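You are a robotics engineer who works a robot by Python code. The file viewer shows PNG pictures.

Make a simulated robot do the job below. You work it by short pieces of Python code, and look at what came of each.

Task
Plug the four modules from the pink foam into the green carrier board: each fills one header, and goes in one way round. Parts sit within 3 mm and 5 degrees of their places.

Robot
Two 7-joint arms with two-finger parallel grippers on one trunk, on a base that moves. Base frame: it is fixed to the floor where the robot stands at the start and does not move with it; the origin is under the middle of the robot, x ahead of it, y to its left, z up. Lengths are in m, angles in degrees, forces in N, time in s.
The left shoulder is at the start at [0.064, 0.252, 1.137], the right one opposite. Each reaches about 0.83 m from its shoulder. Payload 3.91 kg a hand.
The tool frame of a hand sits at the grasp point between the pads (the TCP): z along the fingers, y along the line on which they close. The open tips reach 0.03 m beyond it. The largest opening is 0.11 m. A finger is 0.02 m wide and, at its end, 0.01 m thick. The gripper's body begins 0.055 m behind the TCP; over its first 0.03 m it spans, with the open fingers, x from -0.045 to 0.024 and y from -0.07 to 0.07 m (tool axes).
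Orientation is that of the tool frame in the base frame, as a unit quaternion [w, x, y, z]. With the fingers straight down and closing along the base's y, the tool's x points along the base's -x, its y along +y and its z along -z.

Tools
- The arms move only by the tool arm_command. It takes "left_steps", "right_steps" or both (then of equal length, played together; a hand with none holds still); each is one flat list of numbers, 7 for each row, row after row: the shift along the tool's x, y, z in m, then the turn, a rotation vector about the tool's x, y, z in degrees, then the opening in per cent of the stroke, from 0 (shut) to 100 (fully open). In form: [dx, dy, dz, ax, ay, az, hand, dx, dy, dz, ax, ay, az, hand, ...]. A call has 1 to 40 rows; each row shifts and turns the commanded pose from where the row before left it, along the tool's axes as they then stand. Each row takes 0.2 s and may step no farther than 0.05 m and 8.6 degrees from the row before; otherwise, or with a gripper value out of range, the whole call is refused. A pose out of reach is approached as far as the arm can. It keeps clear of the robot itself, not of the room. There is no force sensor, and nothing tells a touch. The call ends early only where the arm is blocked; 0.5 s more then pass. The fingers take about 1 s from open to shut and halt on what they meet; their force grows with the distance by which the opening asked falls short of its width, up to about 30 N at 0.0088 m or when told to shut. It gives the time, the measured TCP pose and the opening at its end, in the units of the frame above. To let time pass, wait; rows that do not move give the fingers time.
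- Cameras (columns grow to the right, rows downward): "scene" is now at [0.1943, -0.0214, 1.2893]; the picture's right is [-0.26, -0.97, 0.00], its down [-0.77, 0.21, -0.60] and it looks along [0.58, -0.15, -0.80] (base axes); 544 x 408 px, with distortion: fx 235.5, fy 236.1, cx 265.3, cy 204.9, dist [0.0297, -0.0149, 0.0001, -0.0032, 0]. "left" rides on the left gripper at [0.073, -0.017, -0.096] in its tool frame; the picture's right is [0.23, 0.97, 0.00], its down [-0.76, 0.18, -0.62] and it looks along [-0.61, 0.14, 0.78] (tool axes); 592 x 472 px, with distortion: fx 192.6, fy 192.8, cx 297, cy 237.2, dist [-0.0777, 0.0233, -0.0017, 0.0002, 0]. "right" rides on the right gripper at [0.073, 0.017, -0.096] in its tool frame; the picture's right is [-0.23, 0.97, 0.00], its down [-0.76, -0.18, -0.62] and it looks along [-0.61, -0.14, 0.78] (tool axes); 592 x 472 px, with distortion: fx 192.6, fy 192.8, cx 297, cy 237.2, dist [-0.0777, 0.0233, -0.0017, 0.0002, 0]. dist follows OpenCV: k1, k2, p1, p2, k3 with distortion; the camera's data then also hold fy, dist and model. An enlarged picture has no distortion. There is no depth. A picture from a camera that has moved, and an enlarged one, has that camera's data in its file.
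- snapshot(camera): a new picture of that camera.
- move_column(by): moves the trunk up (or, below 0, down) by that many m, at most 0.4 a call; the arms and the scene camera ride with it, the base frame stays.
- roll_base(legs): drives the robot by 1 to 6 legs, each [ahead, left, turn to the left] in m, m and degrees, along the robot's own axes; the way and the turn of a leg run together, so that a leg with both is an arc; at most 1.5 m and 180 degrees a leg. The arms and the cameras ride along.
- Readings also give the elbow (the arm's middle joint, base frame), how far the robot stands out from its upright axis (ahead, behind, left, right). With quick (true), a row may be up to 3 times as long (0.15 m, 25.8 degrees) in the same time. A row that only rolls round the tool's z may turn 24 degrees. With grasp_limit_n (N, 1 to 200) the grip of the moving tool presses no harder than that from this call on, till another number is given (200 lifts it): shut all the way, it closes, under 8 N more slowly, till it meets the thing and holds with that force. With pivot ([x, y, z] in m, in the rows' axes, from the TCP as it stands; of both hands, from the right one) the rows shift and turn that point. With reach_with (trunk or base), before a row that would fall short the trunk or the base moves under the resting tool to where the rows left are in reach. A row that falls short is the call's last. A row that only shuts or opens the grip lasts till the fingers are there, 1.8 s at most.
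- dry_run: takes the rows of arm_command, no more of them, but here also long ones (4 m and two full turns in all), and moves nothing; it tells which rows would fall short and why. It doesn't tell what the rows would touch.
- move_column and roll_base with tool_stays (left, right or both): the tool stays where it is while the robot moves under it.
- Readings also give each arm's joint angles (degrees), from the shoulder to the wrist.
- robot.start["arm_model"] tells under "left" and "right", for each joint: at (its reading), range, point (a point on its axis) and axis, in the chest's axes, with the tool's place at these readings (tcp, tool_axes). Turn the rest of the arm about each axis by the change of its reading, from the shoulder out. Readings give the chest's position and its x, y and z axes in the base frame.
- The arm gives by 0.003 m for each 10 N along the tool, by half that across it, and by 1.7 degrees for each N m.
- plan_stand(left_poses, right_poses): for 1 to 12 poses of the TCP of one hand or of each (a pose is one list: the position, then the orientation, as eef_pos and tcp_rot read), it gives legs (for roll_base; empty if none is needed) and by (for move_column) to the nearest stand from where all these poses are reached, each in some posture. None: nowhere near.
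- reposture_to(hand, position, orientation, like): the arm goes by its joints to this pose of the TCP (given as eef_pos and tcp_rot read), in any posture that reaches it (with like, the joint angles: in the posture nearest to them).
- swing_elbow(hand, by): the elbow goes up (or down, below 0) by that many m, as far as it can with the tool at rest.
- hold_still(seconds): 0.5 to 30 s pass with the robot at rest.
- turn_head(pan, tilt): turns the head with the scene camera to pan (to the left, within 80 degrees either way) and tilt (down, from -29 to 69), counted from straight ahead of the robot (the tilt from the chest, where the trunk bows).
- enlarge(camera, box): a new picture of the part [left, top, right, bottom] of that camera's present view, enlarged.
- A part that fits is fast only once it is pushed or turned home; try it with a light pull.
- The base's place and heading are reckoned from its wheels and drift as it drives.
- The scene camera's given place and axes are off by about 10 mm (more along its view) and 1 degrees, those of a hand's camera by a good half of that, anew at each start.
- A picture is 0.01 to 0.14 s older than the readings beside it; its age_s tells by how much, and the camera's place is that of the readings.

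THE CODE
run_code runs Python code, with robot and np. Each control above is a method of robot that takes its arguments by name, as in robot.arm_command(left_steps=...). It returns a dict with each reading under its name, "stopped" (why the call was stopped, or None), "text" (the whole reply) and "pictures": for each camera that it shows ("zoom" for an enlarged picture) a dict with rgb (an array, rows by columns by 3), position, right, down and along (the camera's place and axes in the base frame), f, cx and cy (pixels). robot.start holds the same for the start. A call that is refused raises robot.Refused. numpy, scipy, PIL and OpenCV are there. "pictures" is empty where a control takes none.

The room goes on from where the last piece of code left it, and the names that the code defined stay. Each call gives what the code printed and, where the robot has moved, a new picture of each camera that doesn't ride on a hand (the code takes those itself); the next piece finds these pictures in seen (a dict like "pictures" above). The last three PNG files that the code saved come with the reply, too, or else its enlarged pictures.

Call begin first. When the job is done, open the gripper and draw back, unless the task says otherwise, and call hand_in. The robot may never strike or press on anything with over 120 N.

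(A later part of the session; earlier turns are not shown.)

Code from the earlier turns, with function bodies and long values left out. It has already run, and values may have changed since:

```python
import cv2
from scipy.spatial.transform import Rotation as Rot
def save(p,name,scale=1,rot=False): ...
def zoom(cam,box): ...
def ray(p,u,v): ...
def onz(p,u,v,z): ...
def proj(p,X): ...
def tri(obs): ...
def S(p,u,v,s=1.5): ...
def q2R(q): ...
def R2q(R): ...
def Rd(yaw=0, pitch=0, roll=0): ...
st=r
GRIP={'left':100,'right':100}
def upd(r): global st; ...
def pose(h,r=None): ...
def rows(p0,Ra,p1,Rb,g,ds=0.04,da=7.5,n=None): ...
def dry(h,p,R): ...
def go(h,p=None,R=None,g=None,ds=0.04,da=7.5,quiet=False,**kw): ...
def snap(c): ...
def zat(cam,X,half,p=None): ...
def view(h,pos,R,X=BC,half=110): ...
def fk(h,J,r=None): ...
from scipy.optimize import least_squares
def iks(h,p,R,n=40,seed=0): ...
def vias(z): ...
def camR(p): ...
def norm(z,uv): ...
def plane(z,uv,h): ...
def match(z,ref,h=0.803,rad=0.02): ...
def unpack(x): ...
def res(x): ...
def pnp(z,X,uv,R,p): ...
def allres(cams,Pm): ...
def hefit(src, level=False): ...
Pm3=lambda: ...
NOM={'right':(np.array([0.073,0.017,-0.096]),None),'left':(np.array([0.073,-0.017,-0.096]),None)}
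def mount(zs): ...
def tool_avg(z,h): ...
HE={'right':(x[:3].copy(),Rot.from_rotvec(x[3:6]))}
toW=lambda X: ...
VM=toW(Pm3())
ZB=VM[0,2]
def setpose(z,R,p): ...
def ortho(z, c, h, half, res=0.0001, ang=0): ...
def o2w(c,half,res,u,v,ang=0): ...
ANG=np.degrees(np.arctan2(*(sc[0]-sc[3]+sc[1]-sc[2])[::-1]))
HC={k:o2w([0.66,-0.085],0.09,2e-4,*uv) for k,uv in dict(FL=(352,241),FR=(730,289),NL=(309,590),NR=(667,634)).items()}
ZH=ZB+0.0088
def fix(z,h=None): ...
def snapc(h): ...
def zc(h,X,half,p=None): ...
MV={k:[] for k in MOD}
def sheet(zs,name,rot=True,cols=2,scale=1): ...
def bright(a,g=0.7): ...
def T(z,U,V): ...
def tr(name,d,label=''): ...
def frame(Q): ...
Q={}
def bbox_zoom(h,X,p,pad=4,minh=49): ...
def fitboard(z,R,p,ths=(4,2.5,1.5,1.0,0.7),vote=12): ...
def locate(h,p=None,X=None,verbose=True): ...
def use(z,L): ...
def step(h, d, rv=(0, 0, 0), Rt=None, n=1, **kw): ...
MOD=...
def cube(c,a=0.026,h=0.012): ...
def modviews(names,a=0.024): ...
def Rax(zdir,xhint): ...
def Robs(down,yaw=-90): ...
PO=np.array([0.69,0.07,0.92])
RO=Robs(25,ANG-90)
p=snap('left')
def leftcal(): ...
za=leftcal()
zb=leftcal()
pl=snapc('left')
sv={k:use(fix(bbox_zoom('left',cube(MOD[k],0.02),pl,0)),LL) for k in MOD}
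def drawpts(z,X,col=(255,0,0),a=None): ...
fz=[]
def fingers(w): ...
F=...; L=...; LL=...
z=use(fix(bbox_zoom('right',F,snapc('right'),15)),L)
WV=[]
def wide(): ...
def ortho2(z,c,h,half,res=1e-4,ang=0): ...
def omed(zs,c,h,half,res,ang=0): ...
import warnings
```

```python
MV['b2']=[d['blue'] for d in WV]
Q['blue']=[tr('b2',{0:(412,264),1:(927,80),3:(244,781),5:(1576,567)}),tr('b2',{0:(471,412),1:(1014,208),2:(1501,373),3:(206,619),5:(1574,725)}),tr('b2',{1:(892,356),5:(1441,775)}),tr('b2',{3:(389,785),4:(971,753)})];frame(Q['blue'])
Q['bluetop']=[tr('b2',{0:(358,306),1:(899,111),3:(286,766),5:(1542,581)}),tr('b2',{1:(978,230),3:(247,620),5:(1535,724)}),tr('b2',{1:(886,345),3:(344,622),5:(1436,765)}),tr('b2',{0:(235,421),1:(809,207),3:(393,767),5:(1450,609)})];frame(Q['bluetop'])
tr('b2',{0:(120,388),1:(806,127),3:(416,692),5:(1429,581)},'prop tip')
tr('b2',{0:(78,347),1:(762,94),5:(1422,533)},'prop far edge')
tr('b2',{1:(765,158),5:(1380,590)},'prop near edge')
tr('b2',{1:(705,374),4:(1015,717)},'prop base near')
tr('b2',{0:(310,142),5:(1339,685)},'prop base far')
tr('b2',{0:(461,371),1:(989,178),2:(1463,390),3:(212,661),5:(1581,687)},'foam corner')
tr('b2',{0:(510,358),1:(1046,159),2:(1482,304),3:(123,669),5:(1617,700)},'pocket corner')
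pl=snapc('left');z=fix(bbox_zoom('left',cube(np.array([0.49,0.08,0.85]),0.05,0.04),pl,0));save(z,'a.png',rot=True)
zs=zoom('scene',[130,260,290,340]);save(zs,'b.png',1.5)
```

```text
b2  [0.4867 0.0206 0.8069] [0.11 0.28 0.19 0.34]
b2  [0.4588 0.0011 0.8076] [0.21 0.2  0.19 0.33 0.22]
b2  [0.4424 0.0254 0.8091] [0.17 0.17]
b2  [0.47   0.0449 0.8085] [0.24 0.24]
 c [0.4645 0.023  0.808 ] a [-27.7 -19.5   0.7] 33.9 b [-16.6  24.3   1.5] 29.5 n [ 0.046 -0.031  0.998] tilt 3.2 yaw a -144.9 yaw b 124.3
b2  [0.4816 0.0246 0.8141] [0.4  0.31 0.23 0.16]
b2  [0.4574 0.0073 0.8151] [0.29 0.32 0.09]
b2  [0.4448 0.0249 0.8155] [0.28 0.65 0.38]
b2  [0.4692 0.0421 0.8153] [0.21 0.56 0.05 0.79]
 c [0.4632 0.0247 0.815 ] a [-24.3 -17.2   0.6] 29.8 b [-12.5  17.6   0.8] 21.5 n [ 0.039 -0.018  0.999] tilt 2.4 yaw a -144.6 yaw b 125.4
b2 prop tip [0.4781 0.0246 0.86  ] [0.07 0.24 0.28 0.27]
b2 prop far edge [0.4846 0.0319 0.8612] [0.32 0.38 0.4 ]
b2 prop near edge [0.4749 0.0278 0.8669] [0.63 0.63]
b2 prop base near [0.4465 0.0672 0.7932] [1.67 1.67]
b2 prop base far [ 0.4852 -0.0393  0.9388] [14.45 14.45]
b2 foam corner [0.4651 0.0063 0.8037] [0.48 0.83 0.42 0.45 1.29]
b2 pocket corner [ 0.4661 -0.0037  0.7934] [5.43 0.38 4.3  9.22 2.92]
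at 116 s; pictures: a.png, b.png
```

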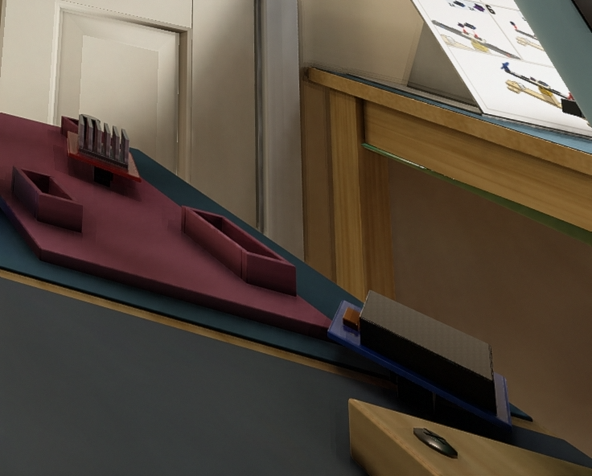

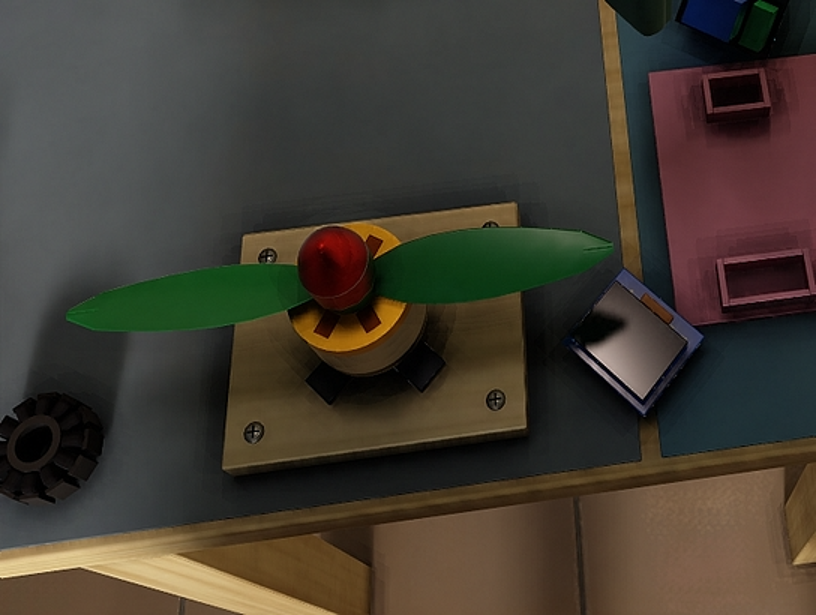

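```python
RB=Rot.from_euler('z',ANG,degrees=True)
def obox(corner,dx,dy,z0,z1):
    c=np.r_[corner,0]+RB.apply([dx/2,dy/2,0]);c[2]=(z0+z1)/2
    return c,RB,np.abs([dx/2,dy/2,(z1-z0)/2])
def ow(k,u,v): return o2w(MOD[k],0.04,1.6e-4,u%499,v%499)
OB={'table':obox([0.40,0.3],0.5,-0.6,0.7,0.7995),'wood':obox([0.5925,-0.0045],0.17,-0.17,0.79,0.810),
'foam':obox([0.5543,-0.0057],-0.089,-0.148,0.79,0.8025),'pk1':obox(ow('relay',155,391),-0.0152,-0.023,0.79,0.8108),
'pk2':obox(ow('purple',514,236),-0.0152,-0.027,0.79,0.8108),'pk3':obox(ow('red',354,817),-0.0152,-0.035,0.79,0.8108),'pk4':obox(ow('blue',941,634),-0.0152,-0.031,0.79,0.8108),
'green':obox([0.6055,-0.0212],0.136,-0.136,0.81,0.8205)}
def sdf(b,X):
    q=np.abs(b[1].inv().apply(X-b[0]))-b[2];return np.linalg.norm(np.maximum(q,0),axis=1)+np.minimum(q.max(1),0)
def fpts(w):
    P=[]
    for sgn in(-1,1):
        for zz in np.r_[np.arange(0.0305,0.0,-0.002),np.arange(0,-0.056,-0.004)]:
            th=0.011 if zz>0.001 else 0.016
            for xx in np.linspace(-0.0105,0.0105,9):
                for yy in np.linspace(0,th,4): P.append([xx,sgn*(w/2+yy),zz])
    return np.array(P)
def clear(p,R,w,OBs=None):
    X=p+R.apply(fpts(w));d={k:round(float(sdf(b,X).min())*1000,1) for k,b in (OBs or OB).items()}
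    return {k:v for k,v in d.items() if v<8}
c,a,b,n=frame(Q['relay']);a/=np.linalg.norm(a);b/=np.linalg.norm(b)
def grasp(c,ydir,n,depth,shift=0,tilt=0):
    y=ydir/np.linalg.norm(ydir);z=-n+y*(n@y);z/=np.linalg.norm(z);R=Rot.from_matrix(np.stack([np.cross(y,z),y,z],1))
    c=c+R.apply([shift,0,0]);R=R*Rot.from_euler('y',tilt,degrees=True)
    return c+R.apply([0,0,depth-0.030]),R
for tilt in (0,-15,-30,-42):
  for depth in (0.004,0.005):
    for shift in (0,0.003,-0.003):
        p,R=grasp(c,a,n,depth,shift,tilt);print(tilt,depth,shift,R.as_matrix()[:,2].round(2),R.as_matrix()[:,0].round(2),clear(p,R,0.044))
```

```text
c [ 0.5681 -0.0416  0.8083] a [-25.3 -28.   -0.3] 37.8 b [ 13.8 -12.5  16.9] 25.2 n [-0.503  0.447  0.74 ] tilt 42.3 yaw a -132.1 yaw b -42.1
0 0.004 0 [ 0.5  -0.45 -0.74] [ 0.55 -0.5   0.67] {'table': -1.9, 'wood': -3.1, 'foam': -3.4, 'pk1': 1.0, 'green': 6.7}
0 0.004 0.003 [ 0.5  -0.45 -0.74] [ 0.55 -0.5   0.67] {'table': 0.1, 'wood': -2.8, 'foam': -1.4, 'pk1': 3.7, 'green': 4.9}
0 0.004 -0.003 [ 0.5  -0.45 -0.74] [ 0.55 -0.5   0.67] {'table': -3.9, 'wood': -3.3, 'foam': -5.4, 'pk1': -0.3}
0 0.005 0 [ 0.5  -0.45 -0.74] [ 0.55 -0.5   0.67] {'table': -2.6, 'wood': -3.8, 'foam': -3.6, 'pk1': 1.1, 'green': 6.2}
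0 0.005 0.003 [ 0.5  -0.45 -0.74] [ 0.55 -0.5   0.67] {'table': -0.6, 'wood': -3.5, 'foam': -1.7, 'pk1': 3.8, 'green': 4.3}
0 0.005 -0.003 [ 0.5  -0.45 -0.74] [ 0.55 -0.5   0.67] {'table': -4.6, 'wood': -4.0, 'foam': -5.4, 'pk1': -0.6}
-15 0.004 0 [ 0.34 -0.3  -0.89] [ 0.66 -0.6   0.46] {'table': -0.3, 'wood': -3.3, 'foam': -3.3, 'pk1': 4.0, 'green': 6.3}
-15 0.004 0.003 [ 0.34 -0.3  -0.89] [ 0.66 -0.6   0.46] {'table': 1.7, 'wood': -3.2, 'foam': -1.3, 'pk1': 6.8, 'green': 4.4}
-15 0.004 -0.003 [ 0.34 -0.3  -0.89] [ 0.66 -0.6   0.46] {'table': -2.3, 'wood': -3.9, 'foam': -5.3, 'pk1': 1.2}
-15 0.005 0 [ 0.34 -0.3  -0.89] [ 0.66 -0.6   0.46] {'table': -1.2, 'wood': -4.0, 'foam': -4.2, 'pk1': 3.9, 'green': 6.1}
-15 0.005 0.003 [ 0.34 -0.3  -0.89] [ 0.66 -0.6   0.46] {'table': 0.8, 'wood': -3.6, 'foam': -2.2, 'pk1': 6.8, 'green': 4.0}
-15 0.005 -0.003 [ 0.34 -0.3  -0.89] [ 0.66 -0.6   0.46] {'table': -3.2, 'wood': -4.8, 'foam': -6.2, 'pk1': 1.3}
-30 0.004 0 [ 0.16 -0.14 -0.98] [ 0.72 -0.66  0.21] {'table': 1.9, 'wood': -4.7, 'foam': -1.1, 'pk1': 6.1, 'green': 6.9}
-30 0.004 0.003 [ 0.16 -0.14 -0.98] [ 0.72 -0.66  0.21] {'table': 3.9, 'wood': -3.3, 'foam': 0.9, 'green': 4.8}
-30 0.004 -0.003 [ 0.16 -0.14 -0.98] [ 0.72 -0.66  0.21] {'table': -0.1, 'wood': -5.7, 'foam': -3.1, 'pk1': 3.5}
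-30 0.005 0 [ 0.16 -0.14 -0.98] [ 0.72 -0.66  0.21] {'table': 0.9, 'wood': -5.2, 'foam': -2.1, 'pk1': 6.1, 'green': 6.9}
-30 0.005 0.003 [ 0.16 -0.14 -0.98] [ 0.72 -0.66  0.21] {'table': 2.9, 'wood': -4.3, 'foam': -0.1, 'green': 4.7}
-30 0.005 -0.003 [ 0.16 -0.14 -0.98] [ 0.72 -0.66  0.21] {'table': -1.1, 'wood': -6.6, 'foam': -4.1, 'pk1': 3.6}
-42 0.004 0 [ 0.01  0.   -1.  ] [ 0.74 -0.67  0.  ] {'table': 4.0, 'wood': -6.0, 'foam': 1.0, 'pk1': 7.0, 'green': 7.0}
-42 0.004 0.003 [ 0.01  0.   -1.  ] [ 0.74 -0.67  0.  ] {'table': 6.0, 'wood': -4.0, 'foam': 3.0, 'green': 5.1}
-42 0.004 -0.003 [ 0.01  0.   -1.  ] [ 0.74 -0.67  0.  ] {'table': 1.9, 'wood': -6.6, 'foam': -1.1, 'pk1': 4.8}
-42 0.005 0 [ 0.01  0.   -1.  ] [ 0.74 -0.67  0.  ] {'table': 3.0, 'wood': -6.9, 'foam': -0.0, 'pk1': 7.0, 'green': 7.0}
-42 0.005 0.003 [ 0.01  0.   -1.  ] [ 0.74 -0.67  0.  ] {'table': 5.0, 'wood': -5.0, 'foam': 2.0, 'green': 5.1}
-42 0.005 -0.003 [ 0.01  0.   -1.  ] [ 0.74 -0.67  0.  ] {'table': 0.9, 'wood': -6.6, 'foam': -2.1, 'pk1': 4.8}
at 116 s; pictures: none, as the robot has not moved
```

```python
c=np.mean(Q['relay'],0);nn=np.cross(a,b);nn/=np.linalg.norm(nn);nn*=np.sign(nn[2]);bb=np.cross(nn,a)
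RM=Rot.from_matrix(np.stack([a,bb,nn],1))
G=[tr('relay',{3:(309,88),4:(805,141),5:(410,723),6:(940,790)},'g far-right top'),tr('relay',{3:(296,133),4:(832,155),5:(368,700),6:(921,738)},'g far-left top'),tr('relay',{3:(367,150),5:(363,830),6:(860,835)},'g near-right top'),tr('relay',{3:(353,192),5:(320,801),6:(853,788)},'g near-left top'),tr('relay',{3:(263,84),5:(430,699),6:(976,789)},'g far-right foot')]
print((RM.inv().apply(np.array(G)-c)*1000).round(1));print((RM.inv().apply(np.array(Q['relaytop'])-c)*1000).round(1));print((RM.inv().apply(np.array(Q['relay'])-c)*1000).round(1))
for tilt in (0,-10,-20):
  for hgt in (0.002,0.003,0.004):
    for shift in (0,0.002,-0.002):
        p,R=grasp(c+nn*hgt,a,nn,0,shift,tilt);print(tilt,hgt,shift,clear(p,R,0.040))
```

```text
relay g far-right top [ 0.5569 -0.0522  0.8238] [0.46 4.81 1.73 2.79]
relay g far-left top [ 0.561  -0.0468  0.8248] [0.7  3.61 2.11 1.67]
relay g near-right top [ 0.5477 -0.0451  0.8103] [0.06 0.21 0.21]
relay g near-left top [ 0.5524 -0.0399  0.8106] [0.07 0.25 0.21]
relay g far-right foot [ 0.5612 -0.0573  0.8147] [0.11 0.27 0.17]
[[15.2  9.7 12.4]
 [ 8.4  9.9 13.5]
 [16.3 -8.  10.2]
 [ 9.2 -7.9 10.4]
 [16.2  8.4  1.2]]
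[[-13.1  -7.5  15.3]
 [  5.5  -7.6  15. ]
 [  5.3   7.3  15.2]
 [-13.3   7.7  15.5]]
[[-18.8 -12.3   0.3]
 [ 18.9 -12.9  -0.3]
 [ 18.9  12.9   0.3]
 [-19.   12.3  -0.3]]
0 0.002 0 {'table': 2.6, 'wood': 1.5, 'foam': -0.4, 'pk1': 1.3}
0 0.002 0.002 {'table': 3.9, 'wood': 1.4, 'foam': 0.9, 'pk1': 2.9}
0 0.002 -0.002 {'table': 1.2, 'wood': 1.8, 'foam': -1.8, 'pk1': 0.0}
0 0.003 0 {'table': 3.3, 'wood': 2.5, 'foam': 0.3, 'pk1': 1.2}
0 0.003 0.002 {'table': 4.7, 'wood': 2.4, 'foam': 1.7, 'pk1': 3.0}
0 0.003 -0.002 {'table': 2.0, 'wood': 2.6, 'foam': -1.0, 'pk1': -0.4}
0 0.004 0 {'table': 4.0, 'wood': 3.4, 'foam': 1.0, 'pk1': 1.3}
0 0.004 0.002 {'table': 5.4, 'wood': 3.3, 'foam': 2.4, 'pk1': 2.9}
0 0.004 -0.002 {'table': 2.7, 'wood': 3.4, 'foam': -0.3, 'pk1': 0.0}
-10 0.002 0 {'table': 4.0, 'wood': 1.1, 'foam': 1.0, 'pk1': 2.8}
-10 0.002 0.002 {'table': 5.3, 'wood': 1.4, 'foam': 2.3, 'pk1': 4.7}
-10 0.002 -0.002 {'table': 2.6, 'wood': 1.0, 'foam': -0.4, 'pk1': 1.3}
-10 0.003 0 {'table': 4.7, 'wood': 2.0, 'foam': 1.7, 'pk1': 2.8}
-10 0.003 0.002 {'table': 6.1, 'wood': 2.4, 'foam': 3.1, 'pk1': 4.6}
-10 0.003 -0.002 {'table': 3.4, 'wood': 1.8, 'foam': 0.4, 'pk1': 1.0}
-10 0.004 0 {'table': 5.5, 'wood': 2.9, 'foam': 2.5, 'pk1': 2.5}
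-10 0.004 0.002 {'table': 6.8, 'wood': 3.3, 'foam': 3.8, 'pk1': 4.3}
-10 0.004 -0.002 {'table': 4.1, 'wood': 2.7, 'foam': 1.1, 'pk1': 1.1}
-20 0.002 0 {'table': 5.6, 'wood': 0.6, 'foam': 2.6, 'pk1': 4.2}
-20 0.002 0.002 {'table': 6.9, 'wood': 1.5, 'foam': 3.9, 'pk1': 6.1}
-20 0.002 -0.002 {'table': 4.2, 'wood': 0.2, 'foam': 1.2, 'pk1': 2.5}
-20 0.003 0 {'table': 6.3, 'wood': 1.6, 'foam': 3.3, 'pk1': 4.0}
-20 0.003 0.002 {'table': 7.6, 'wood': 2.4, 'foam': 4.6, 'pk1': 5.7}
-20 0.003 -0.002 {'table': 5.0, 'wood': 0.9, 'foam': 2.0, 'pk1': 2.2}
-20 0.004 0 {'table': 7.0, 'wood': 2.5, 'foam': 4.0, 'pk1': 3.6}
-20 0.004 0.002 {'wood': 3.3, 'foam': 5.4, 'pk1': 5.4}
-20 0.004 -0.002 {'table': 5.7, 'wood': 1.8, 'foam': 2.7, 'pk1': 2.0}
at 116 s; pictures: none, as the robot has not moved
```

```python
def where(h,board=True,verbose=False):
    p=snapc(h);L=locate(h,p,verbose=verbose) if board else None
    return (L or p)['tool'],L is not None
def servo(h,p,R,n=3,tol=0.0005,board=True,atol=0.25):
    for i in range(n+1):
        (tp,tR),ok=where(h,board)
        d=np.array(p)-tp;rv=(R*tR.inv()).as_rotvec(degrees=True)
        print(' servo',ok,(d*1000).round(2),rv.round(2))
        if i==n or (np.abs(d).max()<tol and np.abs(rv).max()<atol): break
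        r=step(h,d,rv,tR)
        if r['stopped']: break
    return tp,tR
pg,Rg=grasp(c+nn*0.003+a*0.0015,a,nn,0,0.0012,-17);print(pg,Rg.as_matrix().round(2),clear(pg,Rg,0.038))
zg=Rg.as_matrix()[:,2]
for d in (0.005,0.01,0.02): print(clear(pg-zg*d,Rg,0.038))
go('left',PO+[0.01,0.06,0.0],RO)
go('right',[0.55,-0.07,0.95],Rd(-100),g=35)
print(dry('right',pg-zg*0.08,Rg))
```

```text
[ 0.55656422 -0.03357389  0.83840448] [[ 0.67 -0.67  0.32]
 [-0.61 -0.74 -0.28]
 [ 0.43 -0.01 -0.9 ]] {'table': 6.6, 'wood': 2.7, 'foam': 3.6, 'pk1': 4.6}
{'wood': 7.5, 'pk1': 4.5}
{'pk1': 5.3}
{}
left at [0.7005 0.1304 0.9218] err mm [0.5 0.4 1.8] rot err [-0.1   0.08 -0.04] open 0.1099 J [100.9, 38.8, -67.4, 88.8, 128.8, -61.3, -64.5]
right at [ 0.5508 -0.0712  0.9506] err mm [ 0.8 -1.2  0.6] rot err [-0.06  0.25 -0.14] open 0.0382 J [137.5, 38.2, -90.1, 124.0, -75.0, 91.1, 5.8]
every row is in reach
at 121 s; pictures: scene
```

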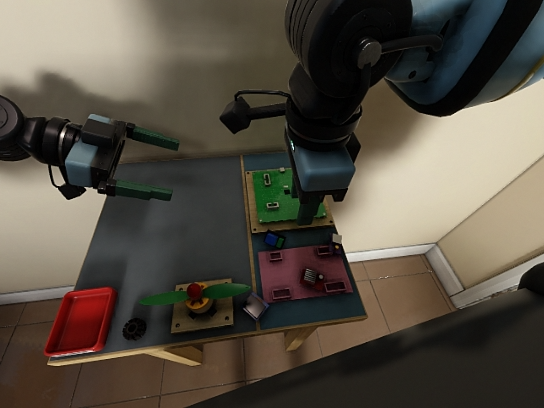

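```python
go('right',pg-zg*0.08,Rg)
go('right',pg-zg*0.03,Rg,ds=0.02)
servo('right',pg-zg*0.03,Rg)
def look(X,a=0.03,name='a.png',pts=None):
    pr=snapc('right');pl=snapc('left')
    z1=fix(bbox_zoom('right',cube(X,a,0.01),pr,0));z2=fix(bbox_zoom('left',cube(X+[0,0,0.01],a,0.03),pl,0))
    sheet([drawpts(z,pts) if pts is not None else bright(z) for z in (z1,z2)],name);return z1,z2
z1,z2=look(c,pts=pg+Rg.apply(fingers(0.038))[::2])
```

```text
right at [ 0.529  -0.0088  0.9104] err mm [-1.9  2.3 -0.4] rot err [ 0.13 -0.4  -0.14] open 0.0382 J [142.0, 14.3, -100.8, 127.9, -90.7, 96.5, 153.4]
right at [ 0.5479 -0.0254  0.865 ] err mm [ 1.  -0.3 -0.5] rot err [-0.32  0.19  0.11] open 0.0382 J [137.2, 16.5, -106.7, 126.9, -98.5, 93.9, 151.2]
 servo True [-1.25 -0.23  1.13] [ 0.39 -0.04 -0.1 ]
 servo True [ 0.49  0.3  -1.14] [-0.13  0.15 -0.14]
 servo True [0.36 0.22 0.24] [-0.11  0.12 -0.13]
at 127 s; pictures: scene, a.png
```

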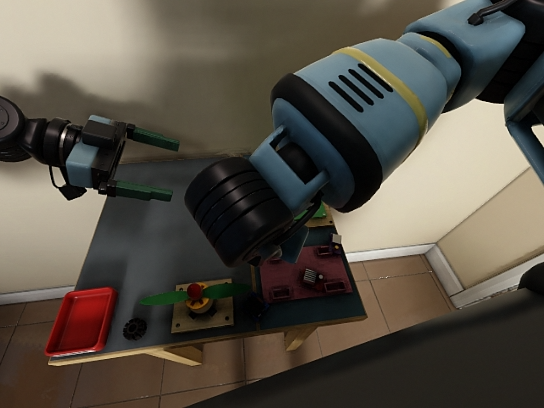

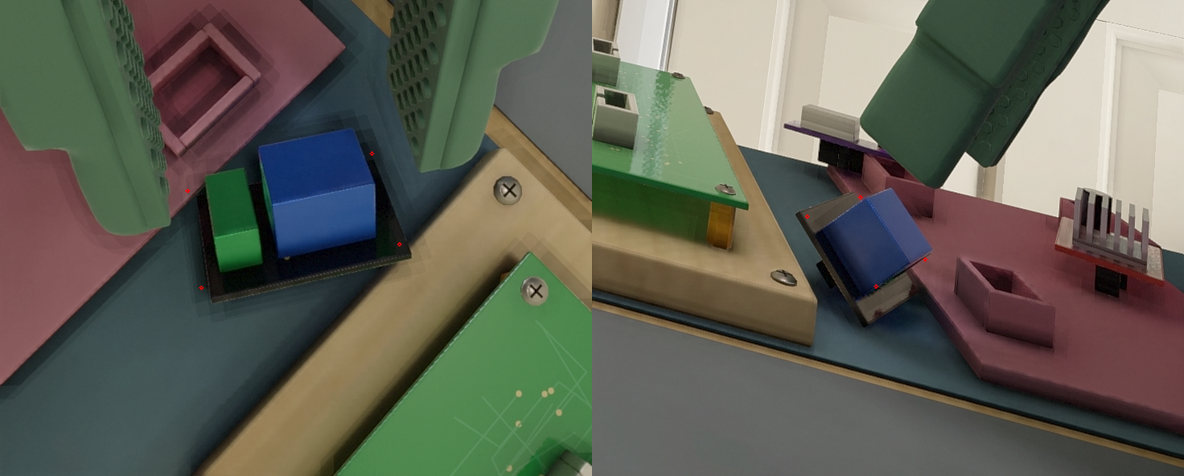

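```python
pg,Rg=grasp(c+nn*0.0042+a*0.0015,a,nn,0,0.0008,-17);print(clear(pg,Rg,0.038))
(tp,tR),ok=where('right')
step('right',pg-zg*0.008-tp,(Rg*tR.inv()).as_rotvec(degrees=True),tR,n=3)
(tp,tR),ok=where('right');print(ok,(pg-zg*0.008-tp)*1000)
step('right',pg-tp,(Rg*tR.inv()).as_rotvec(degrees=True),tR,n=3)
(tp,tR),ok=where('right');print(ok,(pg-tp)*1000)
z1,z2=look(c,pts=np.array(Q['relaytop']))
```

```text
{'table': 7.2, 'wood': 3.8, 'foam': 4.2, 'pk1': 3.8}
True [-0.30669217  0.68676447  0.84766636]
True [ 0.00340926 -0.33095201 -0.00038873]
at 129 s; pictures: scene, a.png
```

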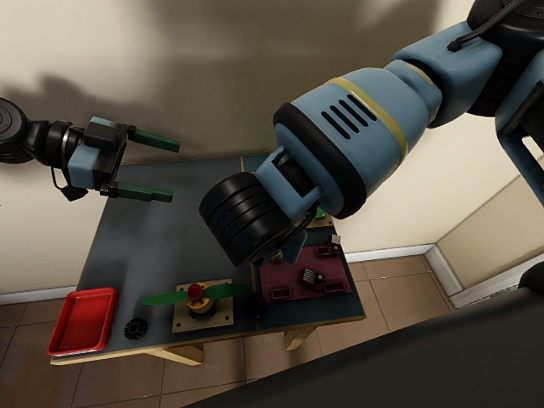

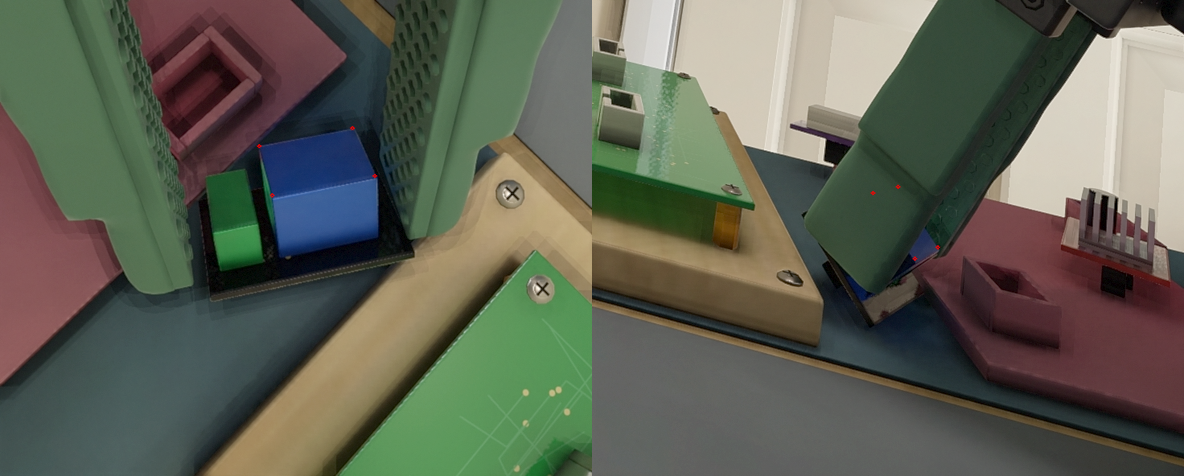

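```python
def grip(h,g,n=1,**kw):
    GRIP[h]=g
    r=upd(robot.arm_command(**{h+'_steps':[0,0,0,0,0,0,float(g)]*n},**kw));print('opening',r[h+'_opening'],r['stopped']);return r
grip('right',29)
grip('right',24)
z1,z2=look(c,pts=np.array(Q['relaytop']))
```

```text
opening 0.0324 None
opening 0.0297 None
at 130 s; pictures: scene, a.png
```

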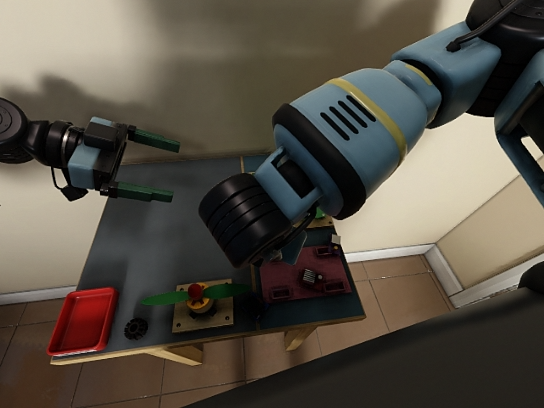

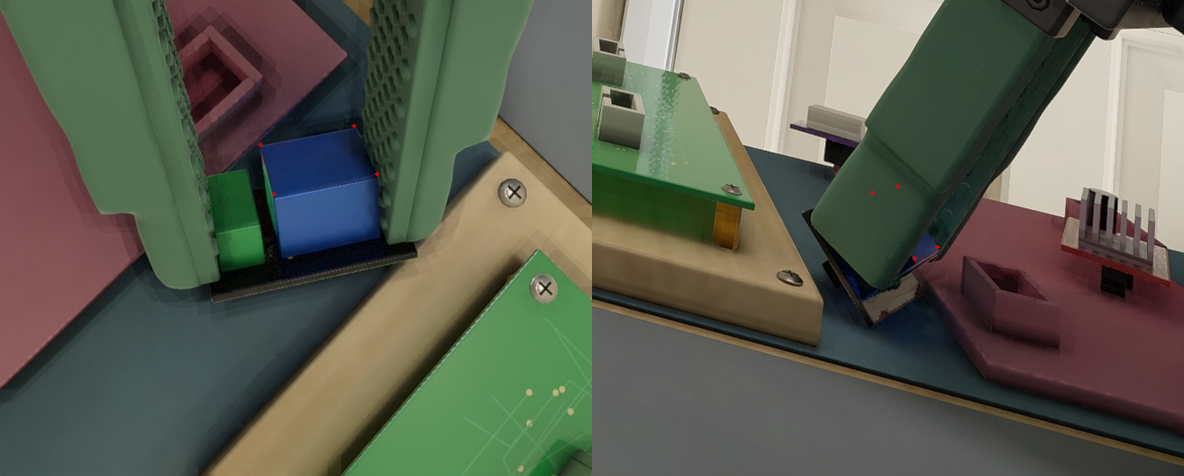

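```python
grip('right',0)
(tp,tR),ok=where('right')
GR={'relay':(tR.inv().apply(c-tp),tR.inv()*RM)}   # module frame in the tool frame
step('right',[0,0,0.02],n=4)
print(st['right_opening'])
z1,z2=look(c+[0,0,0.02],name='a.png')
go('right',pose('right')[0]+[0,-0.01,0.05])
def toolfor(k,pm,Rm):
    t,R=GR[k];Rt=Rm*R.inv();return pm-Rt.apply(t),Rt
def Rz(a): return Rot.from_euler('z',a,degrees=True)
print(np.degrees(np.arctan2(a[1],a[0])))
p,R=toolfor('relay',np.array([0.65,-0.08,0.90]),Rz(ANG));print(p,R.as_matrix().round(2),dry('right',p,R))
```

```text
opening 0.0289 None
0.0293
right at [ 0.557  -0.0443  0.9114] err mm [ 1.3 -1.4  1.4] rot err [-0.1   0.04 -0.02] open 0.0289 J [140.7, 21.4, -103.6, 127.9, -94.6, 95.2, 146.9]
-132.12897951953053
[ 0.6525354  -0.07104173  0.93314968] [[ 0.15  0.99 -0.04]
 [ 0.95 -0.16 -0.28]
 [-0.29  0.   -0.96]] every row is in reach
at 133 s; pictures: scene, a.png
```

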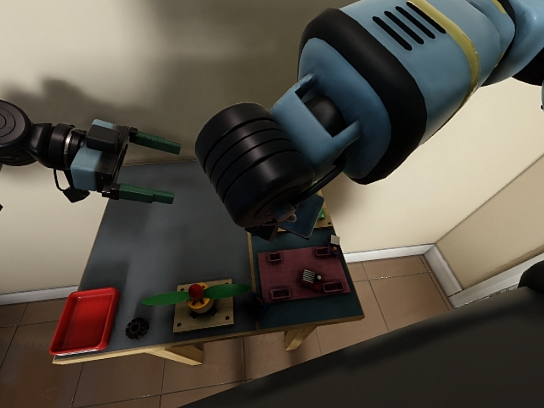

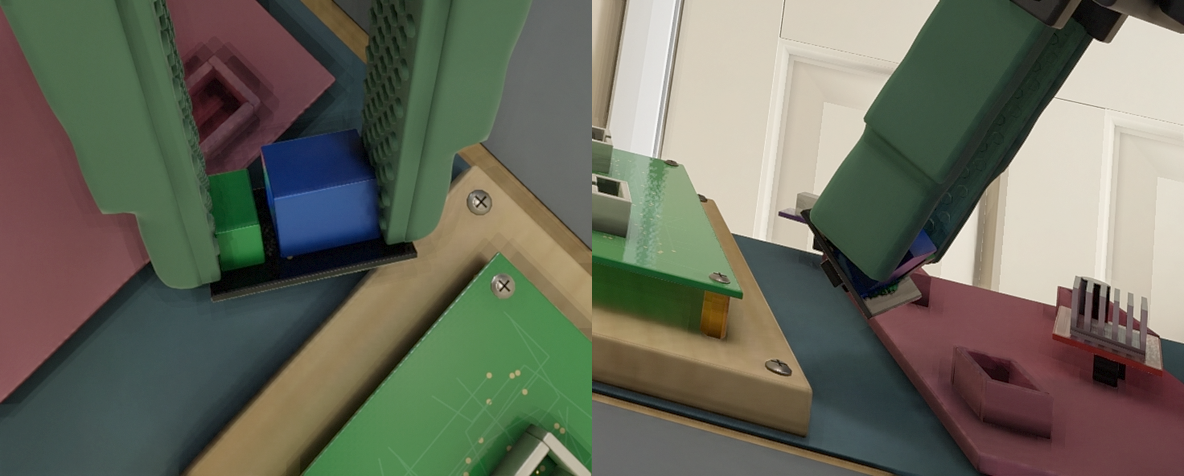

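```python
PV={}
LCAM=[None]
def present(k,pm,Rm,a=0.022):
    p,R=toolfor(k,np.array(pm),Rm)
    t=dry('right',p,R)
    if not t.startswith('every'): print(t);return
    go('right',p,R,quiet=True);upd(robot.hold_still(seconds=1.0))
    return record(k,a)
def record(k,a=0.022,verbose=True):
    pr=snapc('right');L=locate('right',pr,verbose=verbose);pl=snapc('left');LL=locate('left',pl,verbose=verbose)
    tp,tR=(L or pr)['tool'];pm=tp+tR.apply(GR[k][0])
    z=use(fix(bbox_zoom('left',cube(pm,a,0.015),pl,0)),LL);z['rt']=(tp,tR);z['ok']=(L is not None,LL is not None)
    z['top']=use(fix(bbox_zoom('right',cube(pm,a,0.005),pr,0)),L)
    PV.setdefault(k,[]).append(z);return z
go('right',[0.62,-0.07,0.94],Rd(-170))
go('left',PO+[0.0,0.02,0.0],RO)
for yaw in (-90,0,90):
    present('relay',[0.665,-0.075,0.89],Rz(ANG+yaw))
present('relay',[0.665,-0.075,0.89],Rz(ANG+160))
print(st['right_joint angles'])
sheet([bright(z,0.6) for z in PV['relay']],'a.png')
```

```text
right at [ 0.6197 -0.0677  0.9415] err mm [-0.3  2.3  1.5] rot err [-0.01  0.11 -0.02] open 0.0289 J [137.4, 34.6, -93.7, 109.9, -77.1, 90.3, 64.8]
left at [0.6902 0.09   0.9213] err mm [ 0.2 -0.   1.3] rot err [ 0.04  0.07 -0.05] open 0.1099 J [102.6, 35.4, -69.0, 91.1, 126.0, -57.1, -59.7]
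locate right n 159 e 0.048 shift mm [-0.02  0.02  0.51] deg [ 0.05 -0.02 -0.11]
locate left n 29 e 0.053 shift mm [0.27 0.08 0.18] deg [0.   0.07 0.02]
locate right n 140 e 0.044 shift mm [-1.23  0.67  0.26] deg [-0.05 -0.    0.05]
locate left n 17 e 0.093 shift mm [-0.8   0.64  0.36] deg [ 0.08 -0.01  0.17]
locate right n 187 e 0.041 shift mm [-0.69 -0.07 -0.09] deg [-0.07 -0.05  0.03]
locate left n 17 e 0.078 shift mm [-0.73  0.02 -0.02] deg [ 0.04 -0.    0.16]
locate right n 177 e 0.044 shift mm [0.05 0.34 0.36] deg [ 0.02  0.11 -0.04]
locate left n 35 e 0.077 shift mm [-0.53  0.31  0.08] deg [0.05 0.   0.12]
[123.2, 44.0, -79.9, 111.8, -88.4, 82.3, -172.3]
at 149 s; pictures: scene, a.png
```

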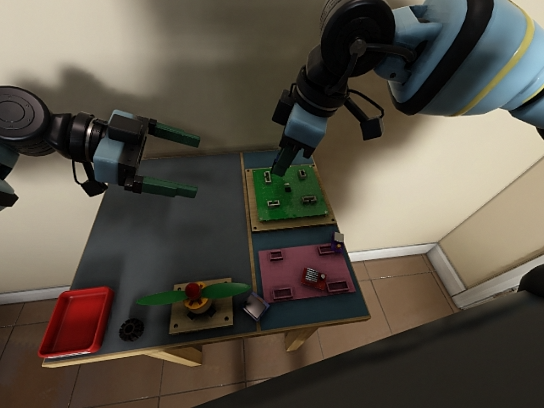

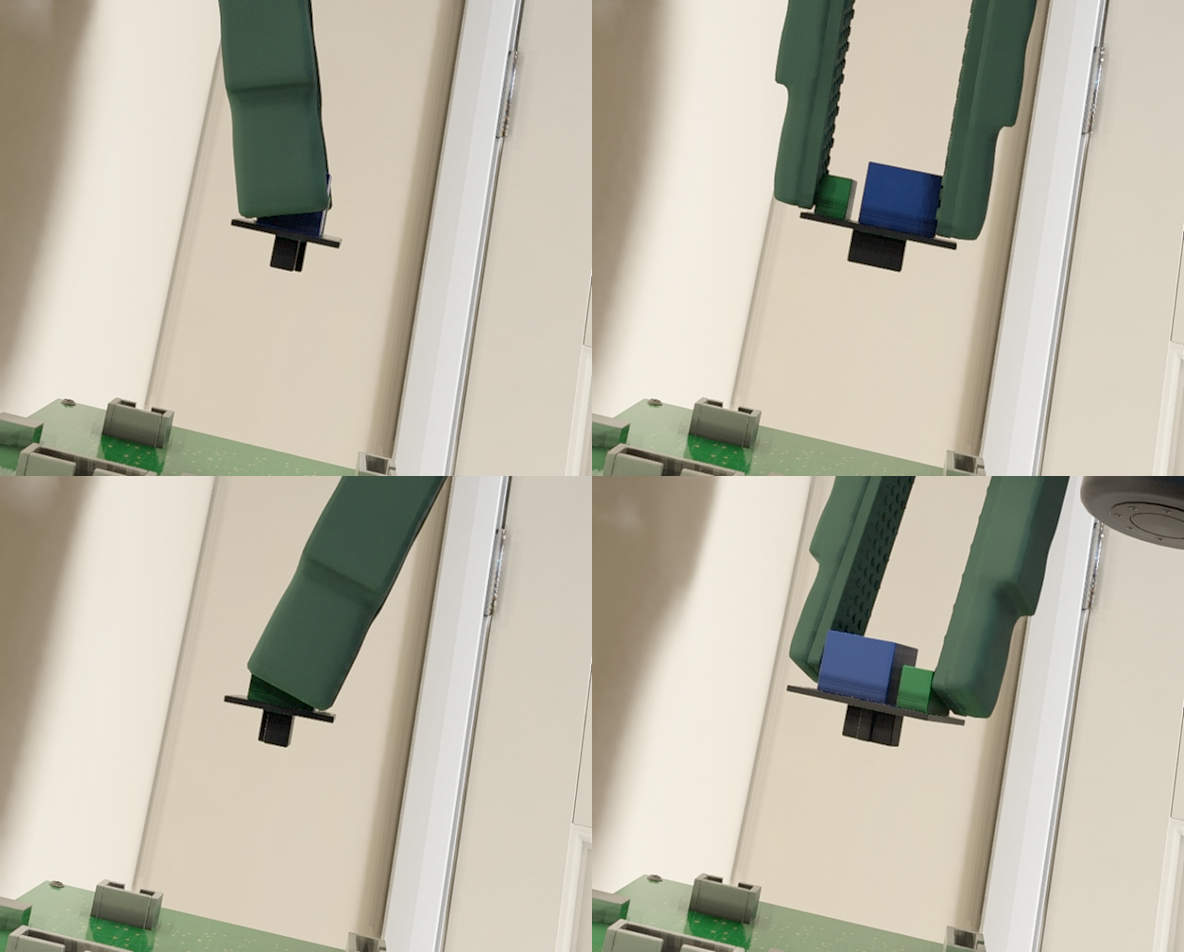

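```python
from scipy.ndimage import map_coordinates
SG=np.array([[i,j,k] for i in(-1,1) for j in(-1,1) for k in(-1,1)],float)
def bx(c,sz): return np.array(c)+SG*np.array(sz)/2
# d: PCB L,W,T ; plug L,W,H, offsets x,y ; key L, depth ; ks key side
def parts(d,ks):
    L,W,Tk,pl_,pw,ph,ox,oy,kl,kd=d
    return [bx([0,0,-Tk/2],[L,W,Tk]),bx([ox,oy,-Tk-ph/2],[pl_,pw,ph]),bx([ox,oy+ks*(pw+kd)/2,-Tk-ph/2],[kl,kd,ph])]
def pj(z,X):
    c=camR(z).inv().apply(X-z['position']);return c[:,:2]/c[:,2:]*z['f']+[z['cx'],z['cy']]
def fboxes(w): return [bx([0,s_*(w/2+0.0055),0.0],[0.022,0.013,0.062]) for s_ in(-1,1)]
def samples(z,Ps,occ,rad,minstep=18):
    img=cv2.GaussianBlur(z['rgb'].astype(np.float32),(0,0),0.6);out=[]
    UV=[pj(z,P) for P in Ps];hull=[cv2.convexHull(u.astype(np.float32),returnPoints=False)[:,0] for u in UV]
    polys=[u[h].astype(np.float32) for u,h in zip(UV,hull)]+[cv2.convexHull(pj(z,o).astype(np.float32))[:,0] for o in occ]
    for i,(u,h) in enumerate(zip(UV,hull)):
        cen=u.mean(0)
        for e0,e1 in zip(h,np.roll(h,-1)):
            ln=np.linalg.norm(u[e1]-u[e0])
            if ln<5: continue
            tv=(u[e1]-u[e0])/ln;nv=np.array([tv[1],-tv[0]]);nv*=np.sign(nv@(u[e0]-cen))
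            for sdist in np.arange(2.2,ln-2.1,1.5):
                q=u[e0]+tv*sdist
                if any(cv2.pointPolygonTest(pl_,tuple(map(float,q+nv*1.0)),True)>-1.5 for j,pl_ in enumerate(polys) if j!=i): continue
                ts=np.arange(-rad-1,rad+1.01,0.25);pts=q+ts[:,None]*nv
                if pts.min()<1 or pts[:,0].max()>img.shape[1]-2 or pts[:,1].max()>img.shape[0]-2: continue
                pr=np.stack([map_coordinates(img[...,ch],pts.T[::-1],order=1) for ch in range(3)],1)
                g=np.linalg.norm(pr[8:]-pr[:-8],axis=1);k=g.argmax()
                if g[k]<minstep or k==0 or k==len(g)-1: continue
                wv=np.clip(g[max(k-4,0):k+5]-0.7*g[k],0,None);t=(wv*ts[4:-4][max(k-4,0):k+5]).sum()/wv.sum()
                out.append((i,e0,e1,sdist/ln,*(q+t*nv),*nv))
    return np.array(out).reshape(-1,8)
DIM={};KS={}
def fitmod(k,views,occ_m=[],fixdims=False,rads=(5,3,2,1.5),topw=0.5,verbose=True):
    t0,R0_=GR[k];d0=np.array(DIM[k]);w=st['right_opening']
    x=np.zeros(16)
    zs=[(z,z['rt'],1.0) for z in views]+[(z['top'],z['rt'],topw) for z in views if topw>0]
    def world(x,rt):
        R=rt[1]*R0_*Rot.from_rotvec(x[3:6]/20);p=rt[0]+rt[1].apply(t0+R0_.apply(x[:3]/1000))
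        return [p+R.apply(P) for P in parts(d0+x[6:]/1000,KS[k])],p,R
    for rad in rads:
        Sm=[]
        for z,rt,wt in zs:
            Ps,p,R=world(x,rt)
            Sm.append(samples(z,Ps,[rt[0]+rt[1].apply(f) for f in fboxes(w)]+[p+R.apply(o) for o in occ_m],rad))
        def f(x,split=False):
            out=[]
            for (z,rt,wt),S_ in zip(zs,Sm):
                U=np.array([pj(z,P) for P in world(x,rt)[0]]);i,e0,e1=S_[:,:3].astype(int).T
                q=U[i,e0]*(1-S_[:,3:4])+U[i,e1]*S_[:,3:4]
                out.append(((q-S_[:,4:6])*S_[:,6:8]).sum(1)*wt)
            if split: return out
            return np.concatenate(out+[x[6:]*(100 if fixdims else 0.1),x[:6]*0.02])
        x=least_squares(f,x,loss='soft_l1',f_scale=0.3).x
    GR[k]=(t0+R0_.apply(x[:3]/1000),R0_*Rot.from_rotvec(x[3:6]/20));DIM[k]=d0+x[6:]/1000
    if verbose: print('shift mm',x[:3].round(2),'deg',np.degrees(x[3:6]/20).round(2),'dims',(DIM[k]*1000).round(2),'res',[(len(r),round(float(np.median(np.abs(r))),2)) for r in f(x,True) if len(r)])
def overlay(k,z,rt,half=60,sc=4,extra=[],cen=None,g=0.6):
    R=rt[1]*GR[k][1];p=rt[0]+rt[1].apply(GR[k][0]);Ps=[p+R.apply(P) for P in parts(DIM[k],KS[k])]
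    c=pj(z,(Ps[1].mean(0) if cen is None else cen)[None])[0];o=np.round(c-[half*1.24,half]).astype(int)
    M=np.array([[sc,0,-o[0]*sc],[0,sc,-o[1]*sc]],float)
    a=cv2.warpAffine(bright(z,g),M,(int(half*2.48*sc),int(half*2*sc)),flags=cv2.INTER_CUBIC)
    for P,col in list(zip(Ps,[(255,0,0),(0,255,255),(255,255,0)]))+[(e,(255,0,255)) for e in extra]:
        u=(pj(z,P)-o)*sc;h=cv2.convexHull(u.astype(np.float32))[:,0]
        cv2.polylines(a,[np.round(h*16).astype(np.int32)],True,col,1,cv2.LINE_AA,4)
    return a
DIM['relay']=np.array([38,25,1.6,13,5.5,8,0,0,3.5,2.0])/1000;KS['relay']=-1
OCC={'relay':[bx([-0.0039,0,0.0076],[0.0195,0.016,0.0152]),bx([0.0127,0,0.0052],[0.008,0.017,0.0104])]}
fitmod('relay',PV['relay'],OCC['relay']);fitmod('relay',PV['relay'],OCC['relay'],rads=(2,1.5))
sheet([overlay('relay',z,z['rt'],45,5) for z in PV['relay']],'a.png');z=PV['relay'][1];save(overlay('relay',z['top'],z['rt'],150,2),'b.png',rot=True)
```

```text
shift mm [-0.06 -0.3   0.12] deg [ 0.8  -0.17 -0.31] dims [ 3.798e+01  2.596e+01  1.420e+00  1.327e+01  5.670e+00  8.010e+00
 -3.000e-02 -5.000e-02  3.470e+00  1.930e+00] res [(107, 0.15), (143, 0.28), (108, 0.15), (159, 0.11), (252, 0.18), (252, 0.11), (248, 0.11), (249, 0.23)]
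shift mm [ 0. -0. -0.] deg [ 0. -0.  0.] dims [ 3.798e+01  2.596e+01  1.420e+00  1.327e+01  5.670e+00  8.010e+00
 -3.000e-02 -5.000e-02  3.460e+00  1.930e+00] res [(107, 0.16), (143, 0.27), (108, 0.15), (158, 0.11), (251, 0.18), (251, 0.11), (247, 0.11), (248, 0.23)]
at 149 s; pictures: a.png, b.png
```

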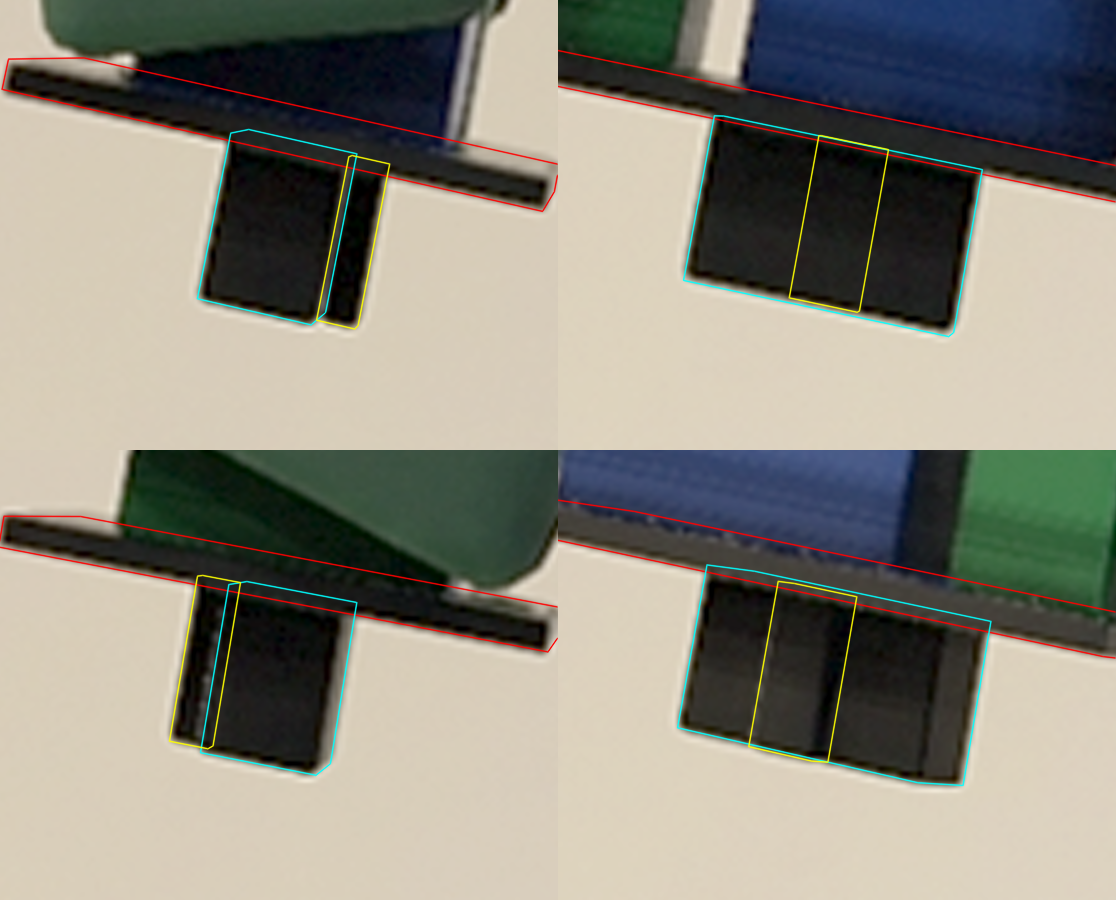

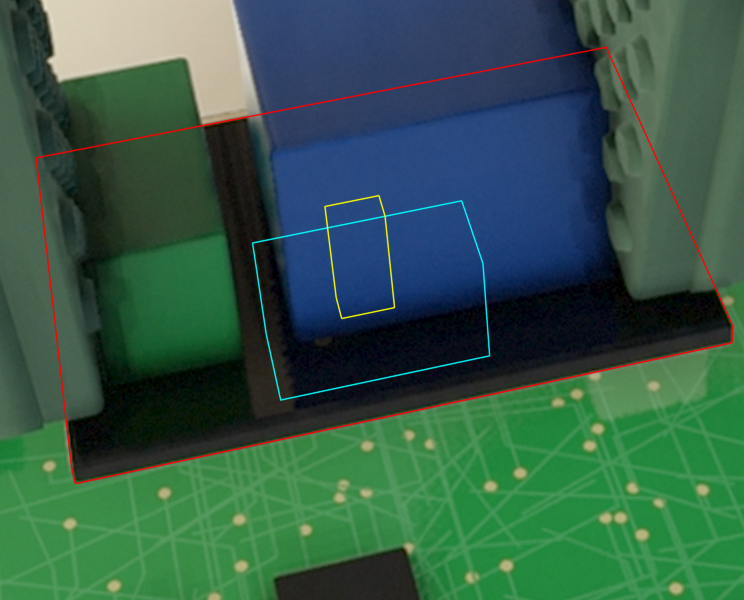

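```python
for k,dd in dict(FL=(0.04,0),FR=(0.08,-0.08),NL=(0.08,0.08),NR=(0.04,0)).items(): HC[k]=HC[k]+RB.apply([dd[0]/1000,dd[1]/1000,0])[:2]
HKEY=dict(FL=ANG+90,FR=ANG-90,NL=ANG,NR=ANG+180)   # direction of the key slot
HLEN=dict(FL=0.026,FR=0.014,NL=0.018,NR=0.022)
def seat(k,H,gap):
    # gap: plug's foot above the header's rim
    Rm=Rz(HKEY[H]-90*KS[k]);d=DIM[k]
    return np.r_[HC[H],ZH+gap+d[2]+d[5]]-Rm.apply([d[6],d[7],0]),Rm
def moderr(k,H,rt):
    R=rt[1]*GR[k][1];p=rt[0]+rt[1].apply(GR[k][0]);d=DIM[k]
    foot=p+R.apply([d[6],d[7],-d[2]-d[5]]);Rm=seat(k,H,0)[1]
    return foot-np.r_[HC[H],ZH],(R*Rm.inv()).as_rotvec(degrees=True),foot
def report(k,H):
    rt,ok=where('right');e,rv,foot=moderr(k,H,rt)
    print(' ',ok,'foot (board axes) mm',(RB.inv().apply(e)*1000).round(2),'rot',RB.inv().apply(rv).round(2),'open',st['right_opening']);return rt,e,rv,foot,ok
def stepfoot(rt,foot,d,rv,n=1):
    # move the plug's foot by d, turning by rv about it
    Rr=Rot.from_rotvec(rv,degrees=True)
    return step('right',foot+d+Rr.apply(rt[0]-foot)-rt[0],rv,rt[1],n=n)
def align(k,H,gap,n=6,tol=0.00015,gain=0.7,ztol=0.0005):
    for i in range(n+1):
        rt,e,rv,foot,ok=report(k,H)
        if not ok: return False
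        d=np.array([0,0,gap])-e
        if np.abs(d[:2]).max()<tol and abs(d[2])<ztol and np.abs(rv).max()<0.35: return True
        if i==n: return False
        g=1.0 if np.linalg.norm(d)>0.003 else gain
        stepfoot(rt,foot,d*g,-rv*g,n=2)
def hdr(H):
    Rh=Rz(HKEY[H]+90);return [np.r_[HC[H],0]+Rh.apply(bx([0,0,(ZB+ZH)/2],[HLEN[H]+0.0047,0.0111,ZH-ZB])),np.r_[HC[H],0]+Rh.apply(bx([0,0,ZH],[HLEN[H],0.0065,1e-5]))]
def check(k,H,name='a.png'):
    z=record(k,verbose=False);PV[k].pop();print('located',z['ok'])
    a=overlay(k,z,z['rt'],50,4.7,hdr(H));b=bright(z['top'],0.7)
    o=np.round(pj(z,np.r_[HC[H],ZH+0.004][None])[0]-[62,50]);M=np.array([[4.7,0,-o[0]*4.7],[0,4.7,-o[1]*4.7]])
    raw=cv2.warpAffine(bright(z,0.6),M,(582,470),flags=cv2.INTER_CUBIC)
    sheet([a,raw,b,overlay(k,z['top'],z['rt'],235,1,hdr(H))],name);return z
pm,Rm=seat('relay','FR',0.03);p,R=toolfor('relay',pm,Rm)
go('right',[0.67,-0.09,0.93],Rd(-20),quiet=True)
print(dry('right',p,R));go('right',p,R)
align('relay','FR',0.012,n=2)
align('relay','FR',0.003)
z=check('relay','FR')
```

```text
every row is in reach
right at [ 0.6962 -0.131   0.9014] err mm [ 1.3  0.5 -0.2] rot err [ 0.06 -0.16 -0.13] open 0.0289 J [132.1, 29.3, -97.4, 91.5, -88.1, 103.2, -20.3]
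  True foot (board axes) mm [ 0.97  1.64 29.47] rot [ 0.16 -0.11 -0.09] open 0.0289
  True foot (board axes) mm [-0.72 -1.12 11.71] rot [ 0.26 -0.19  0.05] open 0.0289
  True foot (board axes) mm [ 0.6  -0.18 11.5 ] rot [-0.29 -0.07  0.08] open 0.0289
  True foot (board axes) mm [ 0.61 -0.18 11.5 ] rot [-0.3  -0.08  0.08] open 0.0289
  True foot (board axes) mm [-0.52  0.15  3.16] rot [0.36 0.35 0.06] open 0.0289
  True foot (board axes) mm [0.14 0.04 3.01] rot [-0.2  -0.09  0.04] open 0.0289
located (True, True)
at 157 s; pictures: scene, a.png
```

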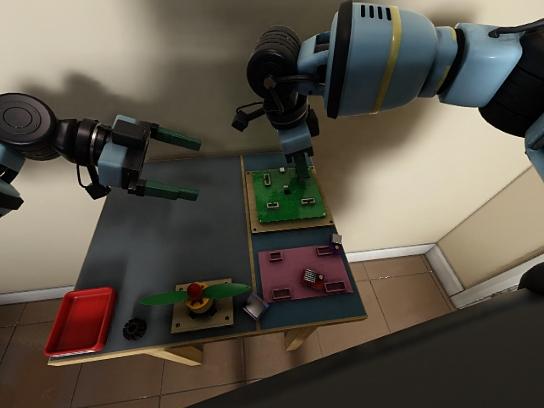

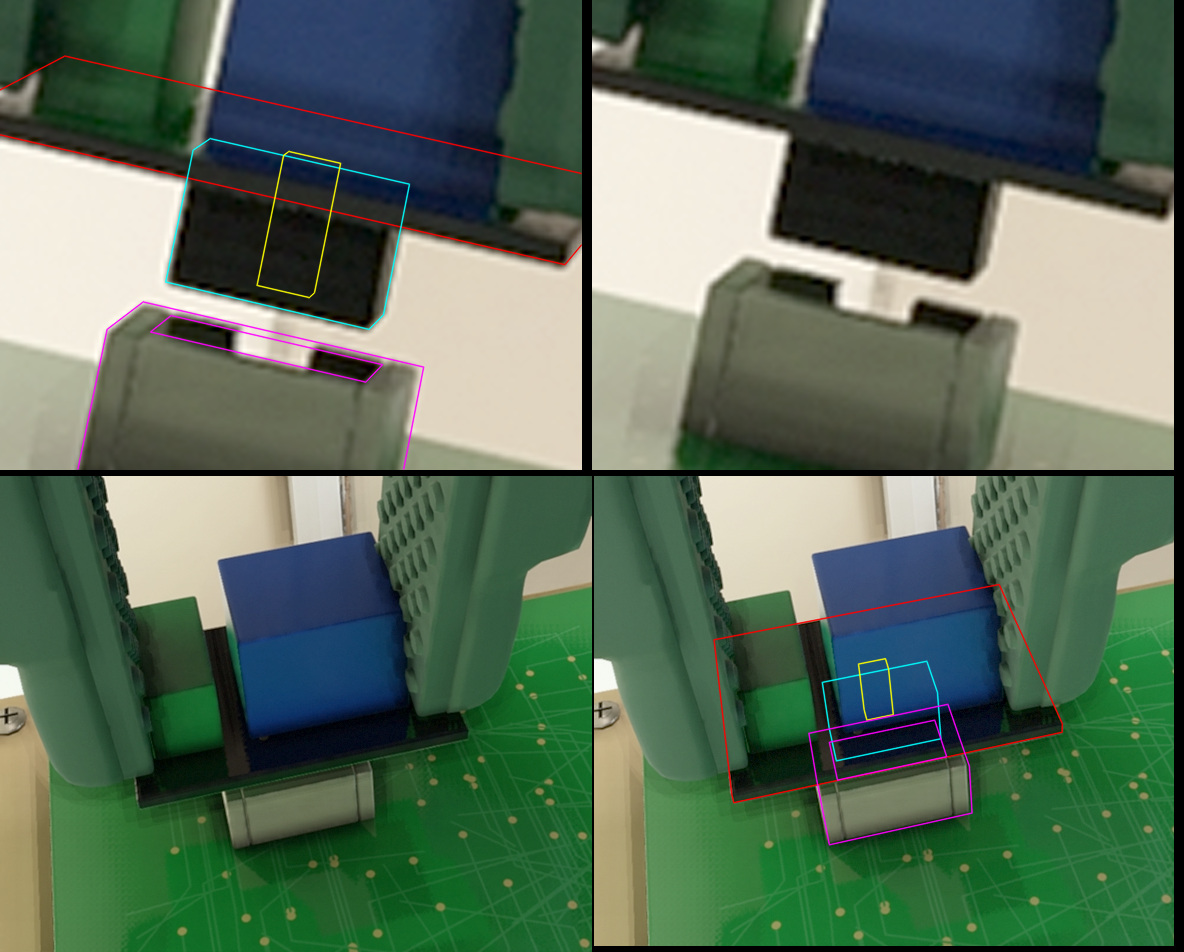

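```python
def down(k,H,dz,n=2):
    step('right',[0,0,-dz],n=n);return report(k,H)
down('relay','FR',0.002)
okk=align('relay','FR',0.0009,tol=0.0002,ztol=0.0005,gain=0.6);print(okk)
if okk:
    down('relay','FR',0.0015);down('relay','FR',0.0015)
z=check('relay','FR')
```

```text
True foot (board axes) mm [ 0.15 -0.15  0.56] rot [-0.24 -0.07  0.06] open 0.0289
  True foot (board axes) mm [ 0.15 -0.15  0.57] rot [-0.24 -0.07  0.06] open 0.0289
True
  True foot (board axes) mm [ 0.19 -0.13  0.11] rot [-0.27 -0.13  0.08] open 0.0289
  True foot (board axes) mm [ 0.77 -0.13 -0.69] rot [-0.27 -0.05  0.08] open 0.0289
located (True, True)
at 159 s; pictures: scene, a.png
```

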